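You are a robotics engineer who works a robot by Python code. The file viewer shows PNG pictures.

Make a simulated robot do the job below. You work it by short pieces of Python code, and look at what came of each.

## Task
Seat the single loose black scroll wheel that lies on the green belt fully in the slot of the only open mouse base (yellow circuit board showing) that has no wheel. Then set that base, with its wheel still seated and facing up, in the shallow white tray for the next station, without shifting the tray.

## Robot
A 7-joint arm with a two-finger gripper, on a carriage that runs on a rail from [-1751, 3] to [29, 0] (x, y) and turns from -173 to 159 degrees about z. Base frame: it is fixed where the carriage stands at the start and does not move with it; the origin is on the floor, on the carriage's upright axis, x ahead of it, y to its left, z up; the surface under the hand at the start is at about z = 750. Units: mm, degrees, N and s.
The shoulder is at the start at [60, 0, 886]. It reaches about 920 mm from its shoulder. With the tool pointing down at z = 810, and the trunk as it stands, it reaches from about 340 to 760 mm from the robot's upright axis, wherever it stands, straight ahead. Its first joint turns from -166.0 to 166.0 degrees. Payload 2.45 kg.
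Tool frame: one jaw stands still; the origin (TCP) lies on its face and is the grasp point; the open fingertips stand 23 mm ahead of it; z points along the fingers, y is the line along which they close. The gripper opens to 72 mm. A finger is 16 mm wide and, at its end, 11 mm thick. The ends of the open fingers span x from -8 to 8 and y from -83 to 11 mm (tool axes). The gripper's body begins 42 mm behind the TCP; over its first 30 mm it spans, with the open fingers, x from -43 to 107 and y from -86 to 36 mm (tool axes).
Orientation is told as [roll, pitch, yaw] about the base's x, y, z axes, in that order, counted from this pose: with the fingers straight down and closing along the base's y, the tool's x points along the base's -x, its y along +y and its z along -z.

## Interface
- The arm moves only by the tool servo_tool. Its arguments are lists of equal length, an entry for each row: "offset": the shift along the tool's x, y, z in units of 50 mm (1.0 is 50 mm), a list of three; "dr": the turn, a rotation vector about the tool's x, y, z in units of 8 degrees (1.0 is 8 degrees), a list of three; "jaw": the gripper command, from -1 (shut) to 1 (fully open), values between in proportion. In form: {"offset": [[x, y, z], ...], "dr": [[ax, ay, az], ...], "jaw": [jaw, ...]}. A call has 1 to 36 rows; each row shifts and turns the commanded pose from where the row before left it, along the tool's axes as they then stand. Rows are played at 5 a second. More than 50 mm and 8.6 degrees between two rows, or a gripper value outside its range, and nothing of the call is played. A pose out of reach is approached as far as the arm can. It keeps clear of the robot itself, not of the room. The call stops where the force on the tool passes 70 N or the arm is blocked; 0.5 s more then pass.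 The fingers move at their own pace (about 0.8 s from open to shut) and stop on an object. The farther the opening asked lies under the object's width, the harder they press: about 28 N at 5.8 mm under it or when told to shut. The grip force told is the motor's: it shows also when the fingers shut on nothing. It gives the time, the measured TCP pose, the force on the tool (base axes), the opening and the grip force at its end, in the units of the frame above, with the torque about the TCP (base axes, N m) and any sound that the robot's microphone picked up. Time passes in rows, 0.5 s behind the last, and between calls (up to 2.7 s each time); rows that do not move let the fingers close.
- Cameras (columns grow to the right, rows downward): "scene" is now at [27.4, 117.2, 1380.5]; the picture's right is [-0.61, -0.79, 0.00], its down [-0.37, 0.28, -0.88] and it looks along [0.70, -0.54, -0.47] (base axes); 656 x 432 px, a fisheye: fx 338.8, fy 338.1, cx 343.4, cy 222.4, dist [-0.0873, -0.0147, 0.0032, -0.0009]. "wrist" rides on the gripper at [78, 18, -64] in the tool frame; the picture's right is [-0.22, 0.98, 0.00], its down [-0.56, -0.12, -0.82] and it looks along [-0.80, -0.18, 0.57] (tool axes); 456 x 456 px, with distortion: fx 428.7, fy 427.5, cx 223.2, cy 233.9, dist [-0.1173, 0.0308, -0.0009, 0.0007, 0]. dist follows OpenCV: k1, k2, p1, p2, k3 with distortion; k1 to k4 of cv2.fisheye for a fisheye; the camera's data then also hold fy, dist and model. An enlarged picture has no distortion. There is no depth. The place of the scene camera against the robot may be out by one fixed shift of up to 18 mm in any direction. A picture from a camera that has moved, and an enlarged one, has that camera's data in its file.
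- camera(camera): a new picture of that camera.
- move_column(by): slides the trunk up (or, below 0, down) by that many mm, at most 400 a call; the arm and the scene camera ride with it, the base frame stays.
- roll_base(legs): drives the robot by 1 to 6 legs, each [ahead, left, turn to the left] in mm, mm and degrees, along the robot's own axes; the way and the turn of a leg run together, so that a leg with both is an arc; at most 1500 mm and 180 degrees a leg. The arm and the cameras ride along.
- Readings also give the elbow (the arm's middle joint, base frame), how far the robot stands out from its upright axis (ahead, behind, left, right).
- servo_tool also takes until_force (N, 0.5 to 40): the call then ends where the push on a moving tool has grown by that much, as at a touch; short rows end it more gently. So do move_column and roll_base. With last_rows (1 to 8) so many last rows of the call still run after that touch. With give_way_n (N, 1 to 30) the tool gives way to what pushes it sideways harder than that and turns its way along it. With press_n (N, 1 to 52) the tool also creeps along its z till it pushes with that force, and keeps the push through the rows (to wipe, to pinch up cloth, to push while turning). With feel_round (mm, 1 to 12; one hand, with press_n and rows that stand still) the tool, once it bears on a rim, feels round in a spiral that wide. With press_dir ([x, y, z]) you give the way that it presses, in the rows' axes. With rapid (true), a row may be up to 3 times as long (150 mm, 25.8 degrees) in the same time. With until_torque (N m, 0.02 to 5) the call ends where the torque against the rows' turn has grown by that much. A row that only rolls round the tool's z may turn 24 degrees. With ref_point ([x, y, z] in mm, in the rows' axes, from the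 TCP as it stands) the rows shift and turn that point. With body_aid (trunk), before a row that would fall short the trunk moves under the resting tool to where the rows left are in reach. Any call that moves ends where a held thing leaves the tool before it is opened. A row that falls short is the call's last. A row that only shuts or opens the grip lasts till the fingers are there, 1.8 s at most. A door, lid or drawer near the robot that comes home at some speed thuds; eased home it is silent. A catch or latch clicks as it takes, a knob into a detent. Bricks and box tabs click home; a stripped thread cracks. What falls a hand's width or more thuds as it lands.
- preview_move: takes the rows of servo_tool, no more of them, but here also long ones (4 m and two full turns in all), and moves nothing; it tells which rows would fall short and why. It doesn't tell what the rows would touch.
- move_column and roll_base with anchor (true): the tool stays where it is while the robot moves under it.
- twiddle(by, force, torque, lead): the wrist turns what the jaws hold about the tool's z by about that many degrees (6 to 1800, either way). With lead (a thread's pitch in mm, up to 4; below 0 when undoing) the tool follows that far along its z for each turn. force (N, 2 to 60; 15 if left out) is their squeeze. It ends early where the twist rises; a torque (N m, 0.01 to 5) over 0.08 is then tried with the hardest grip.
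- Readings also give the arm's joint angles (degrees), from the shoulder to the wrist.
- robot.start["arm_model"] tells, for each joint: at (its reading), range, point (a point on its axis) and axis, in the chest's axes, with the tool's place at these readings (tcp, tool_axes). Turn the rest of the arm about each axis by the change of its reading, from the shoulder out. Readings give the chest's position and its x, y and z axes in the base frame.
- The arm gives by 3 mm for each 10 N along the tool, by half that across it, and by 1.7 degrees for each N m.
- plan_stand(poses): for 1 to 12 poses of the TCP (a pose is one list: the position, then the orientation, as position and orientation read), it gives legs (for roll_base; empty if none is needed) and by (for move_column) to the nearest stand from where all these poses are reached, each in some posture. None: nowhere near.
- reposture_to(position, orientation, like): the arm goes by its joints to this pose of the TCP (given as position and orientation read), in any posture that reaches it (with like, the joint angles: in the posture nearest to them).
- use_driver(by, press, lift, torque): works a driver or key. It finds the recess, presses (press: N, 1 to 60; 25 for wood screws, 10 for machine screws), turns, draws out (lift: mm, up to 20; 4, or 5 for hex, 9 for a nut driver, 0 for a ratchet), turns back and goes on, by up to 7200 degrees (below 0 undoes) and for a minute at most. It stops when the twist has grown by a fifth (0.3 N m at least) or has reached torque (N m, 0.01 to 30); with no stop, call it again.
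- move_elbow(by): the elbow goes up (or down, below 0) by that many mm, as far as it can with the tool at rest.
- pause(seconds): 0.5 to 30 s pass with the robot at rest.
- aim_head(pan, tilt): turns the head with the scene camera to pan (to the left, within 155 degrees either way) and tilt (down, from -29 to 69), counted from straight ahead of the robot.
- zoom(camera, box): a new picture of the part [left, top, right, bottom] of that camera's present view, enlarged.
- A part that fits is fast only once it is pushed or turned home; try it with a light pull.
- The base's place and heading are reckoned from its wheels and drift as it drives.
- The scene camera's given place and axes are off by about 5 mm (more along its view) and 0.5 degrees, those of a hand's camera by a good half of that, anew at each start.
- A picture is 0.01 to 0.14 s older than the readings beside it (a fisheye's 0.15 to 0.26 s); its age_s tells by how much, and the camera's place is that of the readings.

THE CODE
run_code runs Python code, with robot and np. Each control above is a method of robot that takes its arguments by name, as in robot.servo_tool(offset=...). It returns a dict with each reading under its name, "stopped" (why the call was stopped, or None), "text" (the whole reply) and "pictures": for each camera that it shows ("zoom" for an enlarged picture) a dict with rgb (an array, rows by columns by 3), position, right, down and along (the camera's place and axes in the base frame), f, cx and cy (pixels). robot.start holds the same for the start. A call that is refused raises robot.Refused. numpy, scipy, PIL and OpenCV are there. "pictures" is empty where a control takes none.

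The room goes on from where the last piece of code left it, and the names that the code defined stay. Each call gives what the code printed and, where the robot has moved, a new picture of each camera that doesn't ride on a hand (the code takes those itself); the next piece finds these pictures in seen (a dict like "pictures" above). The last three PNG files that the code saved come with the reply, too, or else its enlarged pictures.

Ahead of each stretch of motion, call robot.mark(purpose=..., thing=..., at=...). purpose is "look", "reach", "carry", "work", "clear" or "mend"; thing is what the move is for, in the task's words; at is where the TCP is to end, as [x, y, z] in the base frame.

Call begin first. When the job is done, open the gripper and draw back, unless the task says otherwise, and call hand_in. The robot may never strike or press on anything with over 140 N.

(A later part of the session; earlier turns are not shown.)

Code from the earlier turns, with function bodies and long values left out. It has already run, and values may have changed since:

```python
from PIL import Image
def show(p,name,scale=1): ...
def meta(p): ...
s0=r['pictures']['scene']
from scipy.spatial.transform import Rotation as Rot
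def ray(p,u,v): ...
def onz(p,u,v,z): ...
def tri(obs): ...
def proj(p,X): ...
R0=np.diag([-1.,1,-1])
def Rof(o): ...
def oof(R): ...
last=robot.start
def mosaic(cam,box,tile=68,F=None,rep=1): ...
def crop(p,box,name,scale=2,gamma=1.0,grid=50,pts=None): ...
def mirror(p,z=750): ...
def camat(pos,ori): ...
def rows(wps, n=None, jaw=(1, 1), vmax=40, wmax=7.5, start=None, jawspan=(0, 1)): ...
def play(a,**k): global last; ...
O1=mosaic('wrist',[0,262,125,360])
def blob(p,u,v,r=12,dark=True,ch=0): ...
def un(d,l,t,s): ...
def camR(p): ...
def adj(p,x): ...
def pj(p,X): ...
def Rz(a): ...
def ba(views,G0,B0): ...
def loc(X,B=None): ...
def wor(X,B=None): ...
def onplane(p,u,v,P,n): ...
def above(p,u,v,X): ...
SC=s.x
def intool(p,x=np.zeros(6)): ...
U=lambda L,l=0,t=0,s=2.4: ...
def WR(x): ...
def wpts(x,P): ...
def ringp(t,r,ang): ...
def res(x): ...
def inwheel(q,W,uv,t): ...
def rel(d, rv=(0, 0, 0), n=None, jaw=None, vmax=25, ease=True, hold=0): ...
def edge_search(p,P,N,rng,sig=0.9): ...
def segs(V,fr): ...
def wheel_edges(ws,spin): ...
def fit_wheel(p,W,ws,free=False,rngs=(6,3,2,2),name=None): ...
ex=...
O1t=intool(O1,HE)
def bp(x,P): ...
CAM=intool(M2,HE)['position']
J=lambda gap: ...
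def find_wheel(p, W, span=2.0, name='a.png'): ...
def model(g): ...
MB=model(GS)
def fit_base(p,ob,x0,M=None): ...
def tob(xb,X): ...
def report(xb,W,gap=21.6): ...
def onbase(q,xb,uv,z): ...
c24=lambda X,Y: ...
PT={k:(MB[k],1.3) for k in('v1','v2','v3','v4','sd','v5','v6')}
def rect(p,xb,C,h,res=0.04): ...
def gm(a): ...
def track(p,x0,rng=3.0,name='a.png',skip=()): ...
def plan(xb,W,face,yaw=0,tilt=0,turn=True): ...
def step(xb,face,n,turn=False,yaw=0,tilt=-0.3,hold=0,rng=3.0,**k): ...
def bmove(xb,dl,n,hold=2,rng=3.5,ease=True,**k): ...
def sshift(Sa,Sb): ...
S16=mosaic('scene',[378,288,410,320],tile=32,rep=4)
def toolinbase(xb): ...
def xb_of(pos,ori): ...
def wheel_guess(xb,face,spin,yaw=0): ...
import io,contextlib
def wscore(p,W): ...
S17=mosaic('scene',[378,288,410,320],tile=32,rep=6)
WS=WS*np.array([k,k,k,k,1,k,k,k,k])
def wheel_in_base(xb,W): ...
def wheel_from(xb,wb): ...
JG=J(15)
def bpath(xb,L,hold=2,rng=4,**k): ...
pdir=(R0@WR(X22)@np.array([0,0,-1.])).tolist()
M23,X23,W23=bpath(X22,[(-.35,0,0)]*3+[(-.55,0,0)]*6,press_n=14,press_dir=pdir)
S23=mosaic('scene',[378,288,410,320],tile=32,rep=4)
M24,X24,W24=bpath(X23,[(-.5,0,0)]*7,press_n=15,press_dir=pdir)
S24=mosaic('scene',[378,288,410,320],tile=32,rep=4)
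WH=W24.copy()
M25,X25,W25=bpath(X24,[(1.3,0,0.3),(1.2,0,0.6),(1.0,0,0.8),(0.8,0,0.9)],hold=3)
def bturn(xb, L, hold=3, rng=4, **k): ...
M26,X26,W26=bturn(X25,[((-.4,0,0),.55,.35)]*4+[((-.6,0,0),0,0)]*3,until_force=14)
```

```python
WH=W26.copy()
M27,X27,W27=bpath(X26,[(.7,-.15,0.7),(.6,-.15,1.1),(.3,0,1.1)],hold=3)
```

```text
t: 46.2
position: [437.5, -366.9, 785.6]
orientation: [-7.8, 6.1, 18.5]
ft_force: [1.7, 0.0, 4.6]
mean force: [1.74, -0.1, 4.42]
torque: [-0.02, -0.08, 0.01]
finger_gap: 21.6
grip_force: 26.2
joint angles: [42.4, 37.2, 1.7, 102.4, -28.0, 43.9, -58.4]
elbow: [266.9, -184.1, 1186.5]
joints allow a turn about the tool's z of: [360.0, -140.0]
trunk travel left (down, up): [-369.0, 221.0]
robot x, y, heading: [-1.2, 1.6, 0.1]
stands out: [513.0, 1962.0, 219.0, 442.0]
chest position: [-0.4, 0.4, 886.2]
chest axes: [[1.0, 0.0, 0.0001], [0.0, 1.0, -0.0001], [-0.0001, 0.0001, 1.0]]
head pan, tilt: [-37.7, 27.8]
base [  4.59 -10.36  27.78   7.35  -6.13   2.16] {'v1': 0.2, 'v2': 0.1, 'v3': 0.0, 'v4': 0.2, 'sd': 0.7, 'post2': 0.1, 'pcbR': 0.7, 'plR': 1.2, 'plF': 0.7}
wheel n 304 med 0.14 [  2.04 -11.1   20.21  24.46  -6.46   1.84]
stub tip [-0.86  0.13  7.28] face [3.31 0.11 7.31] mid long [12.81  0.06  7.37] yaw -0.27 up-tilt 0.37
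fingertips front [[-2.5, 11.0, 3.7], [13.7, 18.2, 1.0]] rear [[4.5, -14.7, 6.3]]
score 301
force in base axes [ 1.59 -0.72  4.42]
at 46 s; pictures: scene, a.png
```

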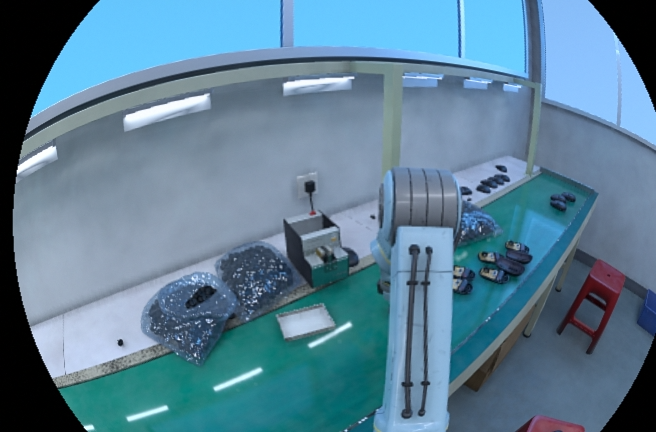

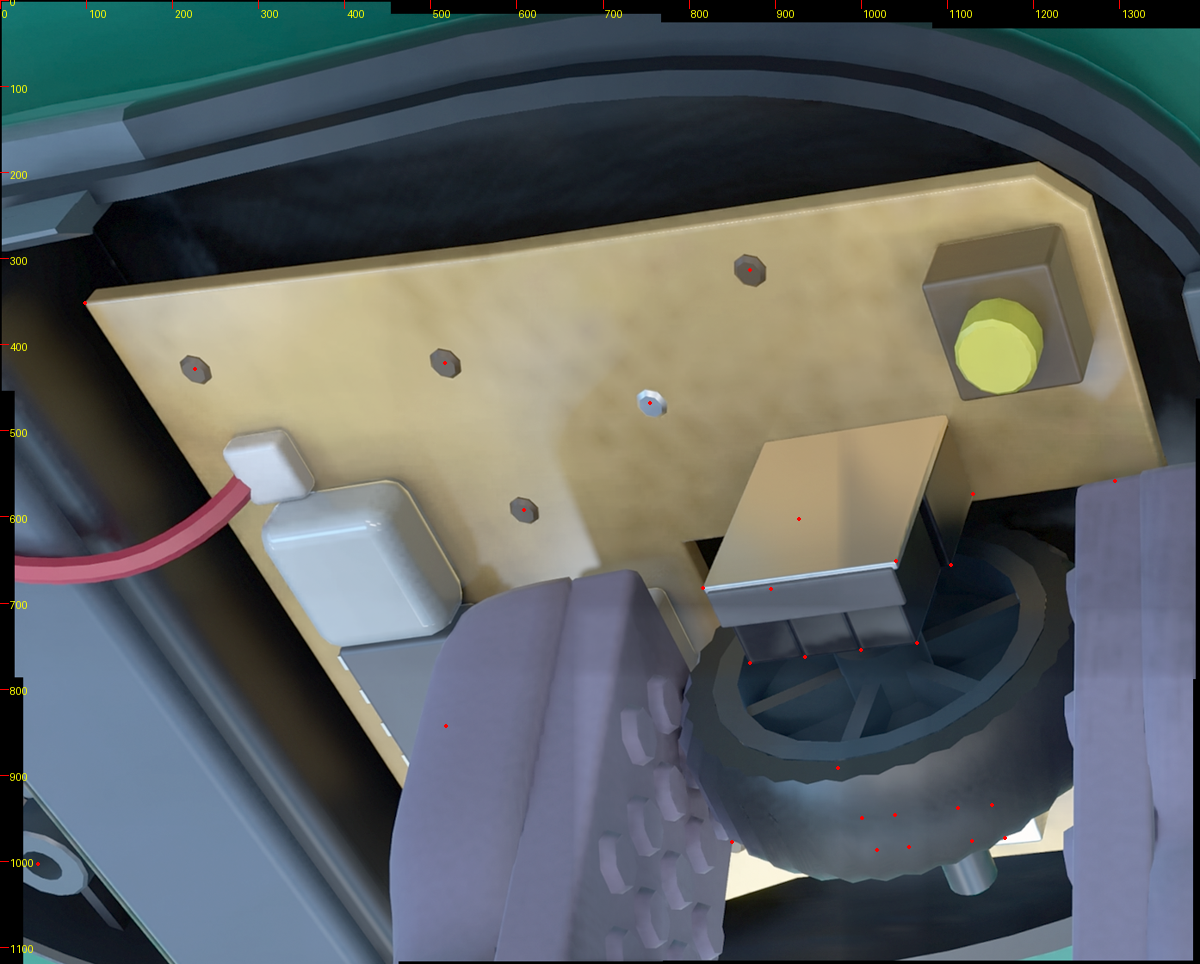

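```python
M28,X28,W28=bturn(X27,[((-.3,0,0),.22,0)]*6,until_force=10)
```

```text
t: 48.2
position: [437.2, -366.8, 785.6]
orientation: [-8.0, 7.0, 18.3]
ft_force: [1.1, 0.3, 6.9]
mean force: [2.48, 0.49, 6.66]
torque: [-0.04, -0.08, 0.09]
finger_gap: 21.6
grip_force: 26.8
joint angles: [41.5, 37.4, 0.9, 102.2, -28.9, 44.6, -57.7]
elbow: [266.8, -183.0, 1188.7]
joints allow a turn about the tool's z of: [360.0, -130.0]
trunk travel left (down, up): [-369.0, 221.0]
robot x, y, heading: [-1.2, 1.6, 0.1]
stands out: [515.0, 1962.0, 218.0, 441.0]
chest position: [-0.4, 0.5, 886.2]
chest axes: [[1.0, 0.0, 0.0002], [0.0, 1.0, -0.0002], [-0.0002, 0.0002, 1.0]]
head pan, tilt: [-37.7, 27.8]
base [  4.26 -10.37  28.     7.49  -7.15   2.1 ] {'v1': 0.3, 'v2': 0.1, 'v3': 0.1, 'v4': 0.2, 'sd': 0.8, 'pcbR': 1.0, 'plR': 1.2, 'plF': 0.8}
wheel n 313 med 0.13 [  2.05 -11.09  20.2   24.47  -6.53   1.83]
stub tip [-1.03  0.2   7.55] face [3.14 0.18 7.51] mid long [12.64  0.12  7.41] yaw -0.34 up-tilt -0.58
fingertips front [[-2.7, 11.1, 4.0], [13.4, 18.2, 1.0]] rear [[4.3, -14.7, 6.5]]
score 306
force in base axes [ 2.49 -0.43  6.66]
at 48 s; pictures: scene, a.png
```

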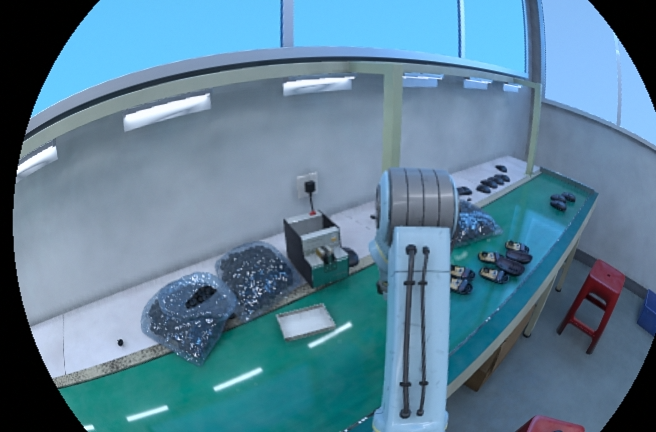

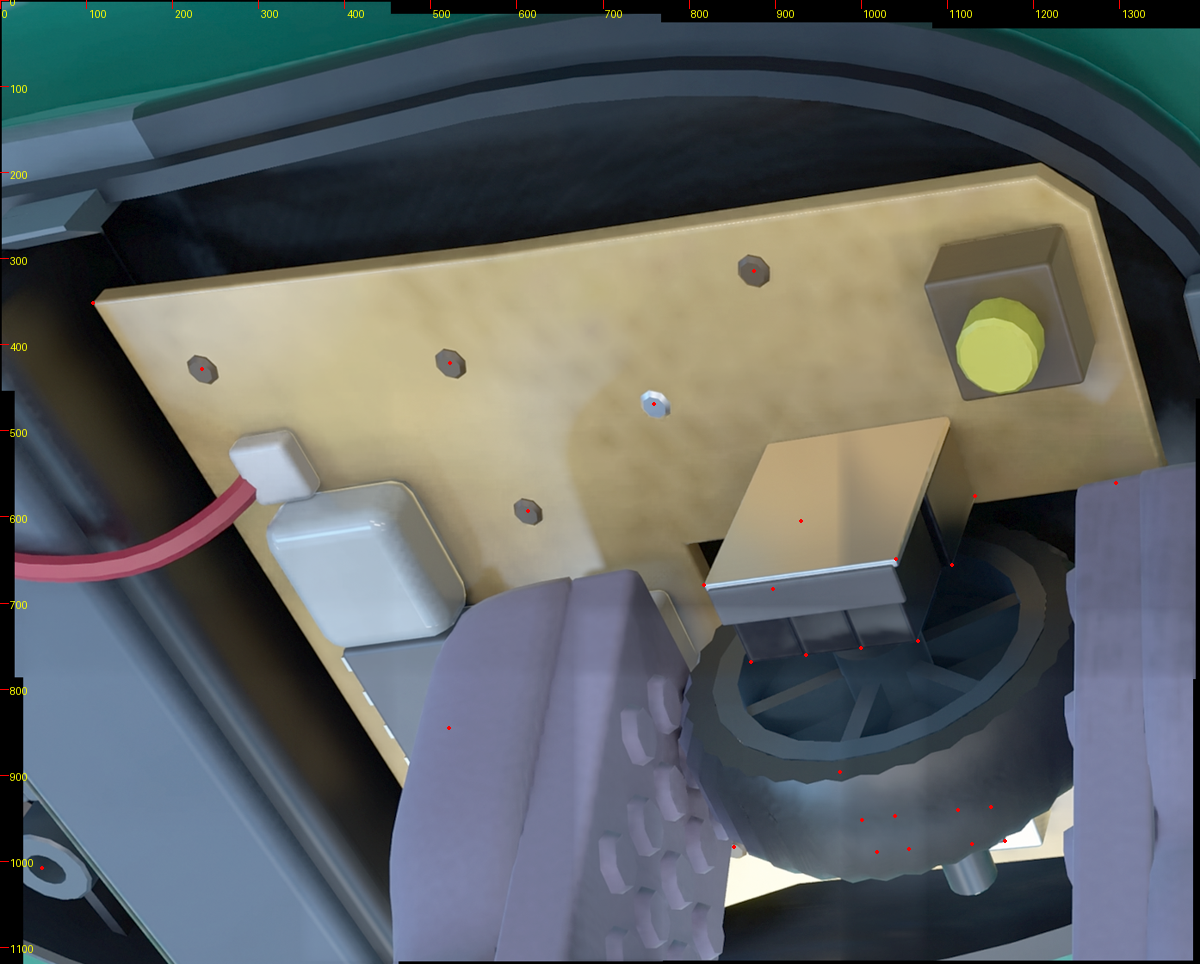

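```python
M29,X29,W29=bturn(X28,[((-.45,-.08,0),.04,0)]*6,until_force=10)
```

```text
t: 50.2
position: [436.4, -368.6, 785.8]
orientation: [-8.0, 7.6, 18.6]
ft_force: [2.5, 1.2, 4.8]
mean force: [2.63, 1.27, 4.92]
torque: [-0.03, -0.1, 0.0]
finger_gap: 21.6
grip_force: 26.3
joint angles: [41.4, 37.4, 0.7, 102.2, -29.3, 44.9, -58.0]
elbow: [266.8, -183.0, 1188.7]
joints allow a turn about the tool's z of: [360.0, -130.0]
trunk travel left (down, up): [-369.0, 221.0]
robot x, y, heading: [-1.2, 1.6, 0.1]
stands out: [515.0, 1962.0, 219.0, 442.0]
chest position: [-0.3, 0.5, 886.2]
chest axes: [[1.0, 0.0, 0.0], [0.0, 1.0, -0.0002], [0.0, 0.0002, 1.0]]
head pan, tilt: [-37.7, 27.8]
base [  3.94 -10.16  28.06   7.51  -7.68   1.95] {'v1': 0.2, 'v2': 0.1, 'v3': 0.1, 'v4': 0.2, 'sd': 0.6, 'post2': 0.1, 'pcbR': 1.0, 'plR': 1.2, 'plF': 0.9}
wheel n 303 med 0.11 [  2.02 -11.09  20.23  24.45  -6.53   1.81]
stub tip [-1.26  0.02  7.65] face [ 2.91 -0.    7.57] mid long [12.41 -0.05  7.38] yaw -0.28 up-tilt -1.11
fingertips front [[-3.0, 10.9, 4.1], [13.1, 18.0, 1.0]] rear [[4.1, -14.8, 6.6]]
score 293
force in base axes [2.91 0.24 4.92]
at 50 s; pictures: scene, a.png
```

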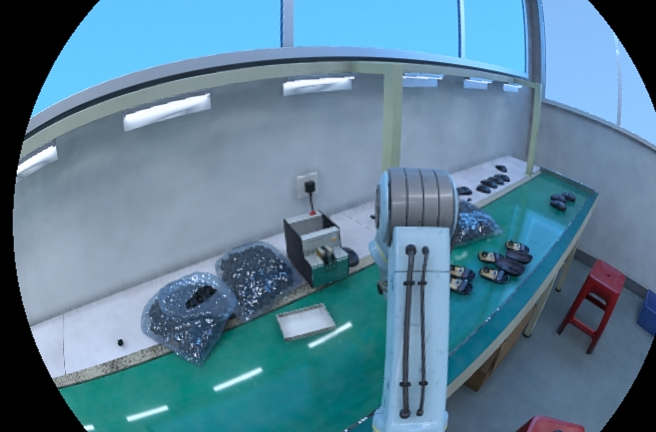

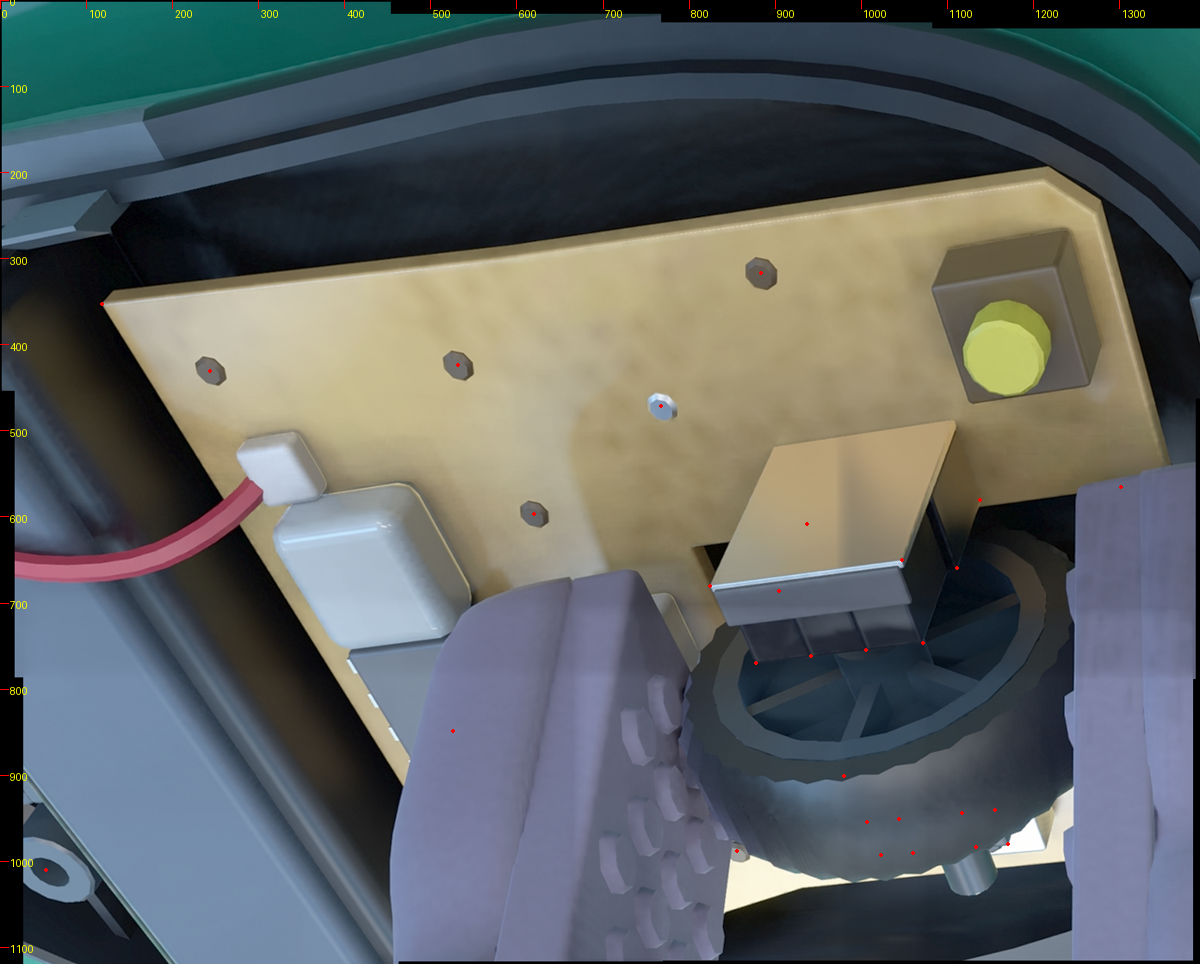

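```python
M30,X30,W30=bturn(X29,[((-.3,0,0),.2,0)]*4,until_force=10)
def table(L):
    for nm,M,X,W in L:
        with contextlib.redirect_stdout(io.StringIO()): W=fit_wheel(M,np.r_[CAM+(W[:3]-CAM),W[3:]],WS,rngs=(2,2))
        P=tob(X,wpts(W,[[-4.17,0,0],[0,0,0],[16.8,0,0]]));d=(P[2]-P[0]);d/=np.linalg.norm(d);dn=np.array([d[2],0,-d[0]]);bot=P[1]+11*dn
        f=P[1]+d*(14.1-P[1][0])/d[0]
        print(nm,'tip',P[0],'bottom',bot,'at fork',f[1:],'ramp res %.2f floor res %.2f'%(-P[0][0]-(P[0][2]-6.39),-3.53-.47*(bot[0]-2.98)-bot[2]))
HIST=[(i,globals()['M%d'%i],globals()['X%d'%i],globals()['W%d'%i]) for i in range(12,31)]
table(HIST)
```

```text
t: 51.8
position: [433.8, -370.1, 786.3]
orientation: [-8.0, 8.3, 18.5]
ft_force: [2.5, 1.9, 5.6]
mean force: [2.2, 0.81, 4.31]
torque: [-0.03, -0.1, 0.1]
finger_gap: 21.6
grip_force: 26.4
joint angles: [40.9, 37.4, 0.1, 102.1, -29.9, 45.4, -57.7]
elbow: [268.2, -181.6, 1185.7]
joints allow a turn about the tool's z of: [360.0, -130.0]
trunk travel left (down, up): [-369.0, 221.0]
robot x, y, heading: [-1.2, 1.6, 0.1]
stands out: [516.0, 1962.0, 218.0, 442.0]
chest position: [-0.4, 0.4, 886.2]
chest axes: [[1.0, 0.0, 0.0001], [0.0, 1.0, -0.0002], [-0.0001, 0.0002, 1.0]]
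head pan, tilt: [-37.7, 27.8]
base [  3.82 -10.14  28.12   7.53  -8.38   1.89] {'v1': 0.2, 'v2': 0.1, 'v3': 0.1, 'v4': 0.2, 'sd': 0.6, 'post2': 0.1, 'pcbR': 0.9, 'plR': 1.1, 'plF': 0.8}
wheel n 321 med 0.12 [  2.01 -11.09  20.25  24.4   -6.88   1.76]
stub tip [-1.26  0.    7.69] face [ 2.91 -0.02  7.59] mid long [12.4  -0.07  7.34] yaw -0.32 up-tilt -1.47
fingertips front [[-3.1, 10.9, 4.2], [13.0, 18.0, 0.9]] rear [[4.0, -14.8, 6.6]]
score 309
force in base axes [ 2.34 -0.03  4.31]
12 tip [-1.07 -0.03  7.4 ] bottom [ 3.03 -0.01 -3.62] at fork [0.03 7.3 ] ramp res 0.06 floor res 0.07
13 tip [-1.1  -0.06  7.39] bottom [ 3.   -0.05 -3.63] at fork [-0.03  7.29] ramp res 0.09 floor res 0.10
14 tip [-1.03 -0.13  7.54] bottom [ 3.06 -0.16 -3.49] at fork [-0.26  7.42] ramp res -0.11 floor res -0.07
15 tip [-0.83 -0.19  7.53] bottom [ 3.27 -0.23 -3.5 ] at fork [-0.32  7.43] ramp res -0.31 floor res -0.17
16 tip [-1.11 -0.02  7.52] bottom [ 2.98 -0.12 -3.51] at fork [-0.4  7.4] ramp res -0.02 floor res -0.02
17 tip [-0.03 -0.38  5.4 ] bottom [ 5.75 -0.38 -4.85] at fork [-0.38  7.54] ramp res 1.01 floor res 0.02
18 tip [-0.05 -0.36  5.42] bottom [ 5.74 -0.36 -4.82] at fork [-0.34  7.59] ramp res 1.02 floor res -0.01
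19 tip [-0.1  -0.32  5.46] bottom [ 5.7  -0.31 -4.77] at fork [-0.31  7.66] ramp res 1.04 floor res -0.03
20 tip [-0.07 -0.94  5.5 ] bottom [ 5.61 -0.76 -4.79] at fork [-0.32  7.53] ramp res 0.96 floor res 0.02
21 tip [ 0.45 -0.07  7.94] bottom [ 4.59 -0.1  -3.07] at fork [-0.19  7.9 ] ramp res -2.00 floor res -1.22
22 tip [-0.74  0.23  7.48] bottom [ 3.4   0.19 -3.53] at fork [0.09 7.45] ramp res -0.35 floor res -0.20
23 tip [-0.73  0.13  7.  ] bottom [ 3.65  0.09 -3.92] at fork [-0.01  7.28] ramp res 0.12 floor res 0.08
24 tip [-0.87  0.17  6.99] bottom [ 3.54  0.1  -3.91] at fork [-0.09  7.32] ramp res 0.27 floor res 0.12
25 tip [-0.72  0.17  7.1 ] bottom [ 3.63  0.07 -3.82] at fork [-0.2   7.36] ramp res 0.01 floor res -0.02
26 tip [-0.75 -0.06  7.14] bottom [ 3.53 -0.06 -3.82] at fork [-0.08  7.29] ramp res 0.00 floor res 0.03
27 tip [-0.86  0.13  7.28] bottom [ 3.38  0.11 -3.69] at fork [0.06 7.38] ramp res -0.03 floor res -0.03
28 tip [-1.03  0.2   7.55] bottom [ 3.03  0.18 -3.49] at fork [0.11 7.39] ramp res -0.13 floor res -0.06
29 tip [-1.26  0.02  7.65] bottom [ 2.7  -0.   -3.43] at fork [-0.06  7.35] ramp res 0.00 floor res 0.03
30 tip [-1.26  0.    7.69] bottom [ 2.63 -0.02 -3.41] at fork [-0.08  7.3 ] ramp res -0.04 floor res 0.05
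at 52 s; pictures: scene, a.png
```

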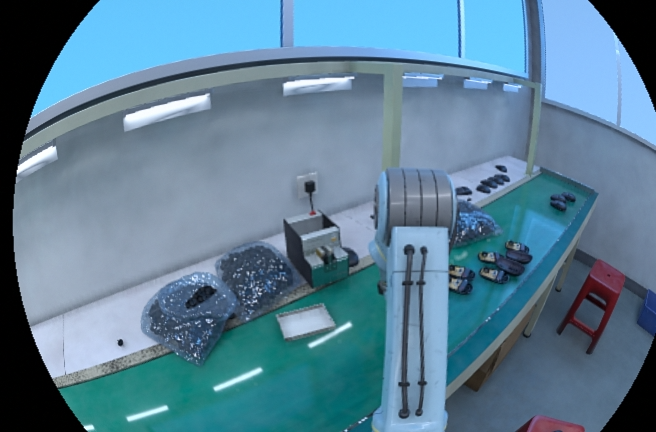

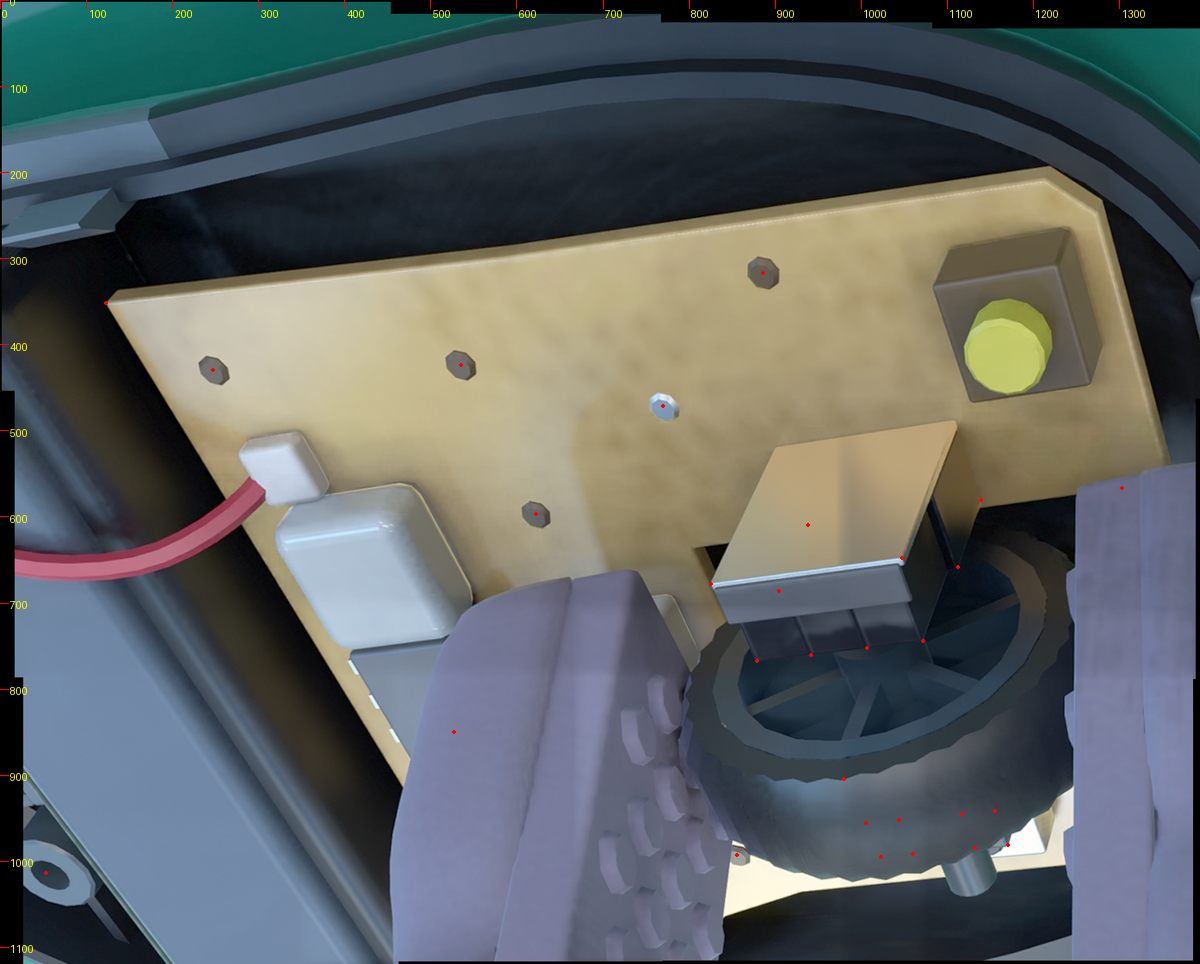

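```python
WH=W30.copy()
M31,X31,W31=bturn(X30,[((-.65,0,-.78),.05,0)]*8+[((-.6,0,0),0,0)]*5,until_force=28)
HIST.append((31,M31,X31,W31));table(HIST[-2:])
```

```text
t: 55.2
position: [429.3, -372.4, 785.9]
orientation: [-8.7, 8.4, 18.7]
ft_force: [7.3, 0.7, 17.3]
mean force: [6.32, 0.86, 16.49]
torque: [-0.2, -0.19, 0.02]
finger_gap: 21.6
grip_force: 26.4
joint angles: [41.2, 37.1, -0.2, 103.1, -30.2, 44.0, -57.5]
elbow: [267.2, -181.0, 1188.3]
joints allow a turn about the tool's z of: [360.0, -130.0]
trunk travel left (down, up): [-369.0, 221.0]
robot x, y, heading: [-1.2, 1.6, 0.1]
stands out: [510.0, 1962.0, 219.0, 444.0]
chest position: [-0.5, 0.7, 886.3]
chest axes: [[1.0, 0.0, 0.0003], [0.0, 1.0, -0.0006], [-0.0003, 0.0006, 1.0]]
head pan, tilt: [-37.7, 27.8]
base [ 3.7  -9.99 27.84  8.3  -8.49  1.34] {'v1': 0.2, 'v2': 0.1, 'v3': 0.1, 'v4': 0.2, 'sd': 0.7, 'post2': 0.1, 'pcbR': 0.9, 'plR': 1.4, 'plF': 0.8}
wheel n 313 med 0.12 [  1.91 -11.07  20.07  24.95  -7.57   1.11]
stub tip [-1.28 -0.02  7.57] face [ 2.89 -0.05  7.51] mid long [12.39 -0.1   7.37] yaw -0.35 up-tilt -0.87
fingertips front [[-3.3, 10.8, 3.9], [12.7, 18.0, 0.4]] rear [[4.0, -14.9, 6.5]]
score 310
force in base axes [ 6.21 -1.46 16.49]
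30 tip [-1.26  0.    7.69] bottom [ 2.63 -0.02 -3.41] at fork [-0.08  7.3 ] ramp res -0.04 floor res 0.05
31 tip [-1.28 -0.02  7.57] bottom [ 2.72 -0.05 -3.49] at fork [-0.11  7.34] ramp res 0.10 floor res 0.08
at 55 s; pictures: scene, a.png
```

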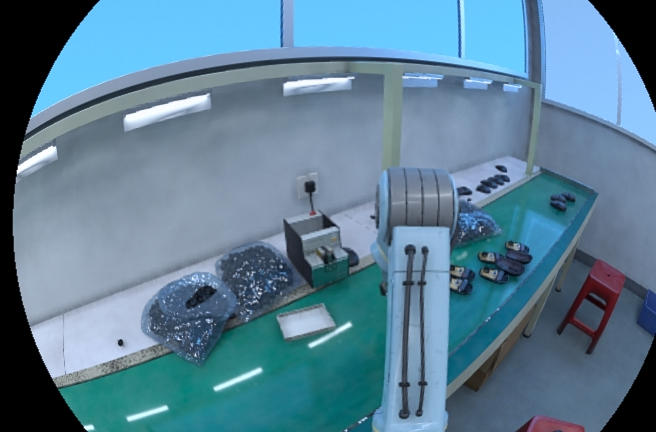

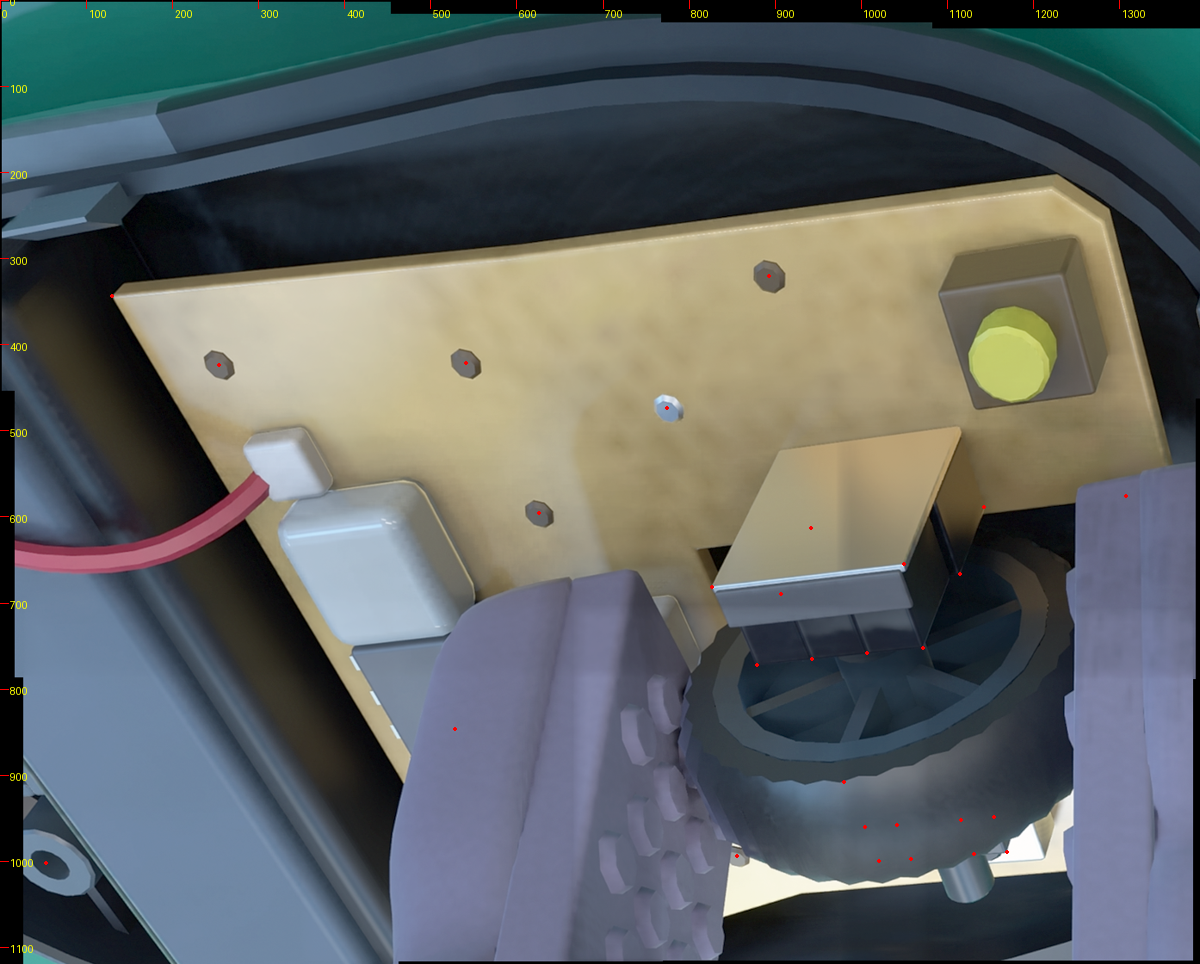

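```python
def bturn(xb,L,hold=3,rng=4,piv=(13.5,0,7.3),**k):
    Rb=R0@WR(xb);p=-Rb.T@xb[:3];R=Rb.T.copy();off=[];dr=[]
    for d,pit,yw in L:
        p2=p.copy();R2=R.copy()
        for rv,c in(([0,pit,0],np.array(piv,float)),([0,0,yw],np.array([6.3,0,7.3]))):
            Q_=Rot.from_rotvec(rv,degrees=True).as_matrix();p2=c+Q_@(p2-c);R2=Q_@R2
        p2=p2+d
        off.append((R.T@(p2-p)/50).tolist());dr.append((Rot.from_matrix(R.T@R2).as_rotvec(degrees=True)/8).tolist());p,R=p2,R2
    off+=[[0,0,0]]*hold;dr+=[[0,0,0]]*hold
    play(dict(offset=off,dr=dr,jaw=[JG]*len(off)),**k)
    M=mosaic('wrist',[20,30,240,205],rep=2)
    f0=tob(xb,WH[:3])[0];xg=xb_of(f0-R@WH[:3],oof(R))
    X=track(M,xg,rng);W=refit(M,WH);report(X,W);print('score',wscore(M,W),W)
    if 'mean force' in last: print('force in base axes',np.array(last['mean force'])@Rz(21))
    HIST.append((HIST[-1][0]+1,M,X,W));table(HIST[-2:])
    return M,X,W
def refit(M,W0,tilts=(0,1.5,3,-1.5)):
    R_=[]
    for t in tilts:
        W=np.array(W0,float);c=wpts(W,[3.33,0,0])[0];W[4]+=t;W[:3]+=c-wpts(W,[3.33,0,0])[0]
        with contextlib.redirect_stdout(io.StringIO()): W=fit_wheel(M,W,WS,rngs=(8,6,4,3,2,2))
        R_.append((wscore(M,W),W))
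    return max(R_,key=lambda r:r[0])[1]
WH=W31.copy()
M32,X32,W32=bturn(X31,[((.6,-.1,1.3),0,0)]*4+[((-.15,0,0),-.7,0)]*5,piv=(3,0,-3.5))
```

```text
t: 57.7
position: [426.4, -373.3, 785.5]
orientation: [-8.2, 5.3, 18.4]
ft_force: [3.0, 2.1, 5.9]
mean force: [3.84, 0.97, 6.57]
torque: [-0.03, -0.04, 0.03]
finger_gap: 21.6
grip_force: 25.6
joint angles: [44.0, 36.5, 2.0, 103.9, -27.5, 42.1, -59.0]
elbow: [259.7, -187.8, 1188.6]
joints allow a turn about the tool's z of: [360.0, -140.0]
trunk travel left (down, up): [-369.0, 221.0]
robot x, y, heading: [-1.2, 1.6, 0.1]
stands out: [499.0, 1962.0, 218.0, 446.0]
chest position: [-0.3, 0.5, 886.2]
chest axes: [[1.0, 0.0, 0.0], [0.0, 1.0, -0.0003], [0.0, 0.0003, 1.0]]
head pan, tilt: [-37.7, 27.8]
base [  4.21 -10.07  27.68   7.6   -5.73   2.51] {'v1': 0.2, 'v2': 0.1, 'v3': 0.0, 'v4': 0.2, 'sd': 0.7, 'post2': 0.1, 'pcbR': 0.7, 'plR': 1.0, 'plF': 0.8}
stub tip [-1.2   0.01  7.32] face [ 2.97 -0.07  7.48] mid long [12.46 -0.25  7.84] yaw -1.10 up-tilt 2.15
fingertips front [[-2.9, 10.8, 3.6], [13.4, 17.8, 1.0]] rear [[4.0, -15.0, 6.3]]
score 300 [  1.95 -11.03  20.01  24.94  -7.72   1.12]
force in base axes [ 3.93 -0.47  6.57]
31 tip [-1.28 -0.02  7.57] bottom [ 2.72 -0.05 -3.49] at fork [-0.11  7.34] ramp res 0.10 floor res 0.08
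32 tip [-1.2   0.01  7.32] bottom [ 3.38 -0.07 -3.51] at fork [-0.28  7.9 ] ramp res 0.26 floor res -0.21
at 58 s; pictures: scene, a.png
```

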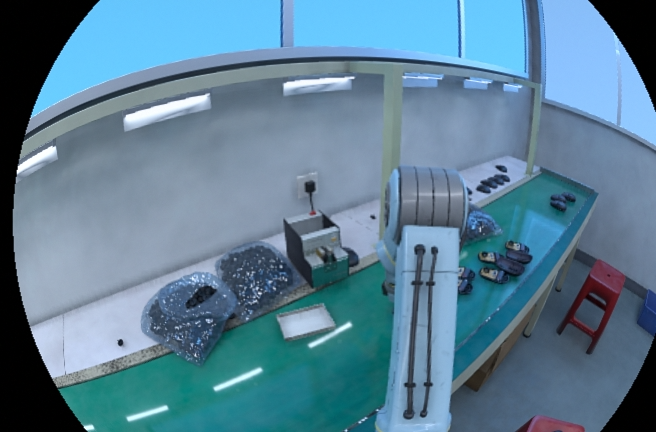

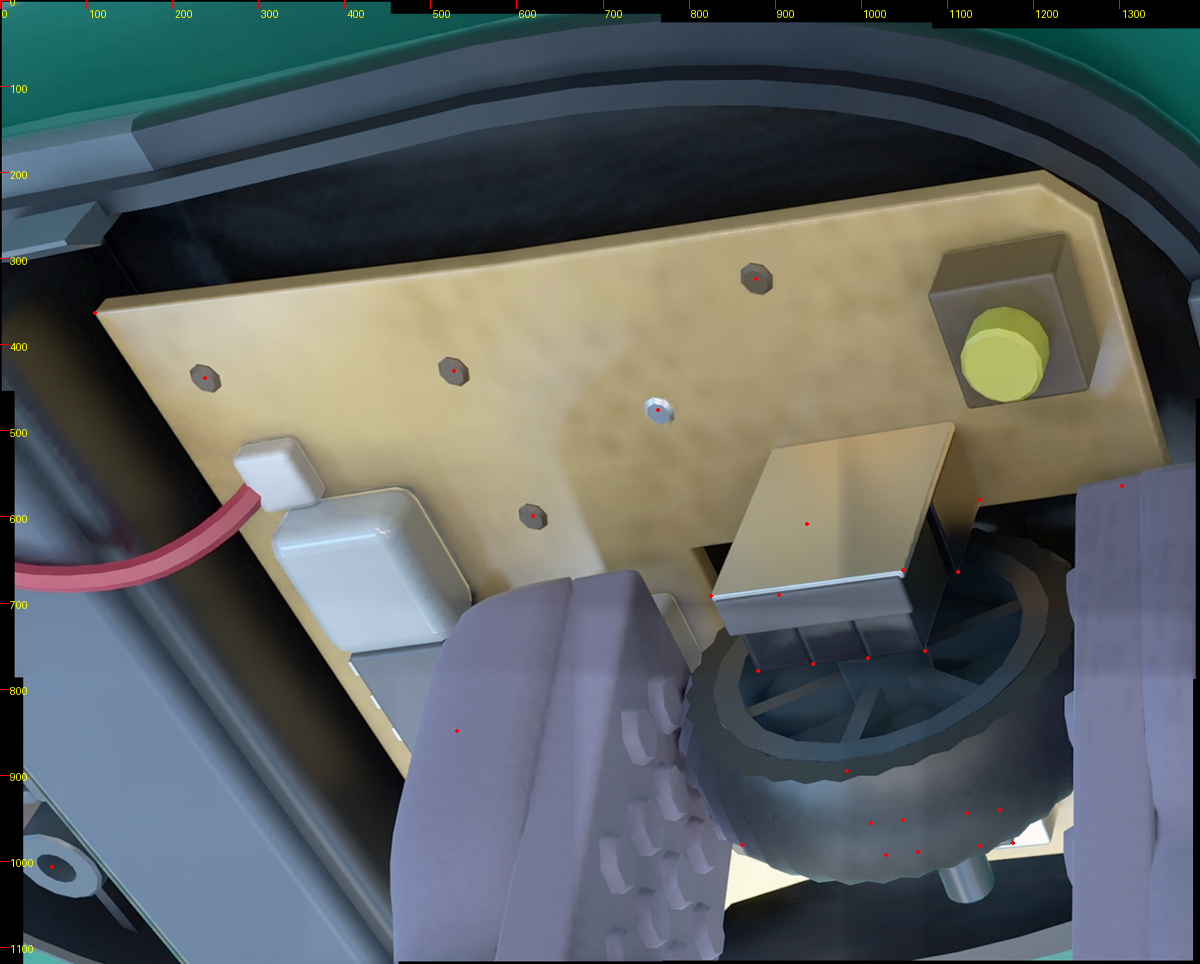

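```python
MM=dict(MB);MM.update({k:np.array(v)*1.006 for k,v in ex.items() if k not in MB});MM.update({k:PT[k][0] for k in('plR','plF')})
REF=[]
for i,ob in enumerate([dict(v1=(410,85),v2=(306,91),v3=(217,86),v4=(325,117),btnE=(487,120),btnK=(540.5,206),dpi=(354,165.5),cap=(311,215),chip=(287,167),post2=(92,175),post1=(21,97)),
           dict(v1=(581,254),v2=(490,262),v3=(413,261),v4=(508,283),btnE=(648.5,284),btnK=(700.5,352),dpi=(535,324),cap=(501.5,365),chip=(477.5,326.5),post2=(310,336),post1=(244,274.5))]):
    for k in ob:
        if k[0]=='v': ob[k]=blob(O1,*ob[k],r=8)
    xb,r=fit_base(O1,ob,[[-259.5,-221.4,143.5,0,0,-12.4],[-322.4,-222.5,143,0,0,-7.8]][i],MM);xb,r=fit_base(O1,ob,xb,MM)
    W=fit_wheel(O1,wheel_guess(xb,[1.7,0,7.35],15),WS,rngs=(3,2,1.5));report(xb,W);REF.append((xb,W))
    P=pj(O1t,np.concatenate([wpts(wheel_guess(xb,[3.0,0,7.35],15),wheel_edges(WS,15)[0][::3]),bp(xb,[MM[k] for k in('eTF','eTR','eT1','eT2','plR','plF','sFE','sRE')])]))
    l,t=P.min(0)-25;r_,b=P.max(0)+25;crop(O1,[l,t,r_,b],'ab'[i]+'.png',1000/(r_-l),.55,50,P)
E=mosaic('scene',[330,380,410,432],tile=80,rep=2);crop(E,[0,0,E['rgb'].shape[1],E['rgb'].shape[0]],'c.png',1000/E['rgb'].shape[1],.8,50)
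q=adj(s0,SC);print([onz(q,*uv,750) for uv in[(350,429),(392,402),(505,302),(575,215)]])
```

```text
wheel n 310 med 0.16 [-263.19 -223.45  137.34   14.67   -1.07  -12.54]
stub tip [-2.52 -0.2   7.38] face [ 1.65 -0.21  7.46] mid long [11.15 -0.26  7.64] yaw -0.26 up-tilt 1.09
fingertips front [[-310.9, 160.1, 122.1], [-297.0, 171.4, 122.1]] rear [[-297.7, 136.8, 122.0]]
wheel n 326 med 0.17 [-326.59 -224.4   136.94   14.85   -0.75   -7.7 ]
stub tip [-3.57  0.28  7.88] face [0.6  0.28 7.93] mid long [10.1   0.3   8.04] yaw 0.12 up-tilt 0.67
fingertips front [[-361.2, 177.0, 122.6], [-346.5, 187.1, 122.6]] rear [[-349.8, 152.7, 122.6]]
[array([247.4, -65.2, 750. ]), array([ 245.91, -175.47,  750.  ]), array([ 251.63, -651.7 ,  750.  ]), array([  261.6 , -1579.43,   750.  ])]
at 58 s; pictures: a.png, b.png, c.png
```

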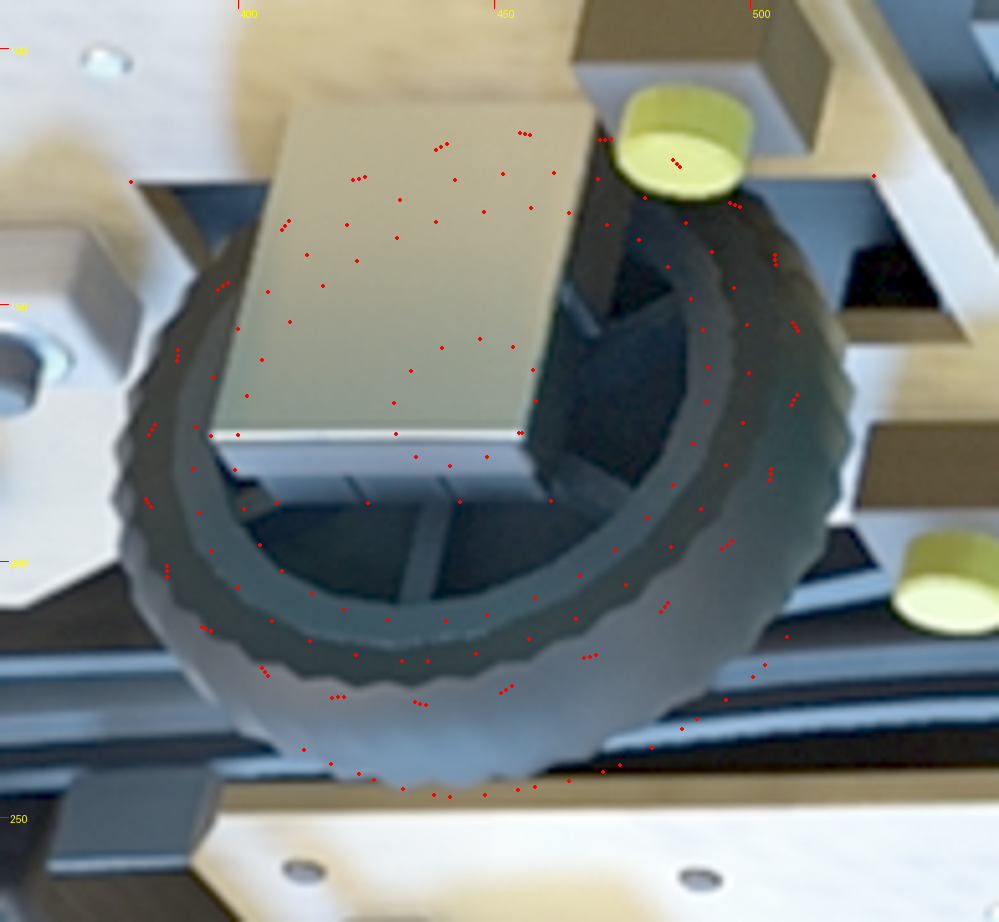

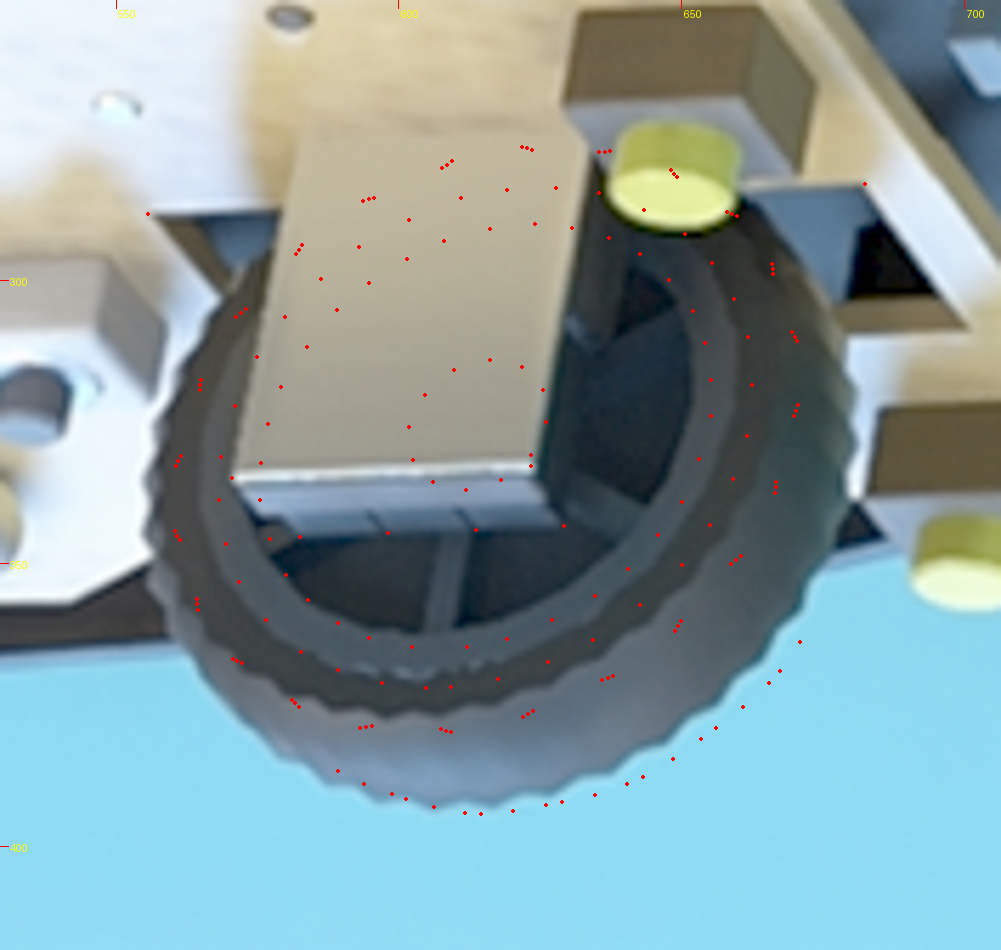

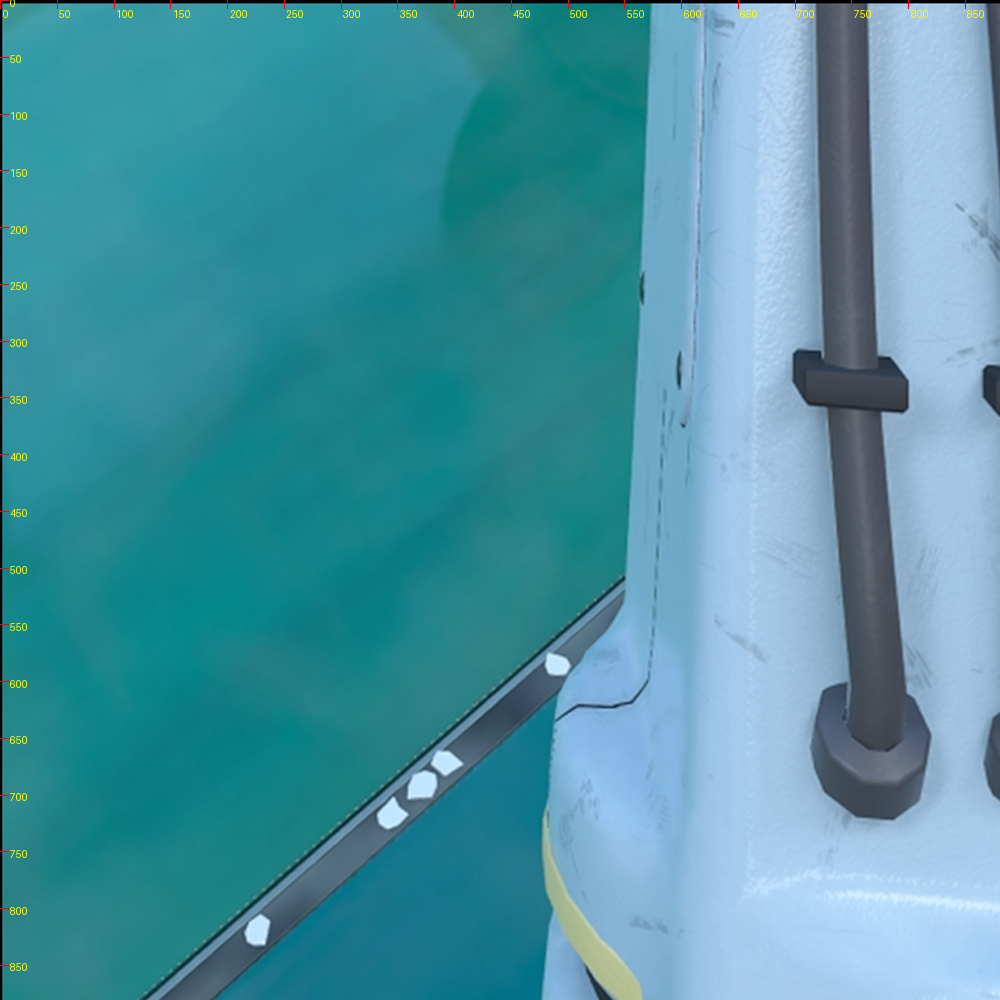

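```python
WH=W32.copy()
M33,X33,W33=bturn(X32,[((.1,0,.35),.6,.2)]*5,piv=(3,0,7.4))
```

```text
t: 59.4
position: [426.6, -373.4, 785.2]
orientation: [-7.8, 8.3, 19.5]
ft_force: [0.0, 2.1, 5.5]
mean force: [0.2, 1.92, 4.25]
torque: [-0.02, -0.04, 0.03]
finger_gap: 21.6
grip_force: 26.4
joint angles: [41.9, 37.2, 0.4, 102.8, -29.9, 44.8, -59.0]
elbow: [262.0, -185.2, 1188.9]
joints allow a turn about the tool's z of: [360.0, -130.0]
trunk travel left (down, up): [-369.0, 221.0]
robot x, y, heading: [-1.2, 1.6, 0.1]
stands out: [509.0, 1962.0, 219.0, 446.0]
chest position: [-0.4, 0.5, 886.2]
chest axes: [[1.0, 0.0, 0.0002], [0.0, 1.0, -0.0002], [-0.0002, 0.0002, 1.0]]
head pan, tilt: [-37.7, 27.8]
base [ 4.12 -9.68 27.82  7.41 -8.36  1.45] {'v1': 0.2, 'v2': 0.1, 'v3': 0.1, 'v4': 0.2, 'sd': 0.6, 'pcbR': 0.9, 'plR': 0.8, 'plF': 0.6}
stub tip [-0.88 -0.42  7.5 ] face [ 3.29 -0.45  7.46] mid long [12.79 -0.52  7.35] yaw -0.44 up-tilt -0.65
fingertips front [[-2.9, 10.4, 4.0], [13.1, 17.6, 0.7]] rear [[4.4, -15.3, 6.3]]
score 303 [  1.9  -11.04  20.08  24.93  -7.66   1.09]
force in base axes [0.87 1.72 4.25]
32 tip [-1.2   0.01  7.32] bottom [ 3.38 -0.07 -3.51] at fork [-0.28  7.9 ] ramp res 0.26 floor res -0.21
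33 tip [-0.88 -0.42  7.5 ] bottom [ 3.16 -0.45 -3.54] at fork [-0.53  7.33] ramp res -0.23 floor res -0.07
at 59 s; pictures: scene, a.png
```

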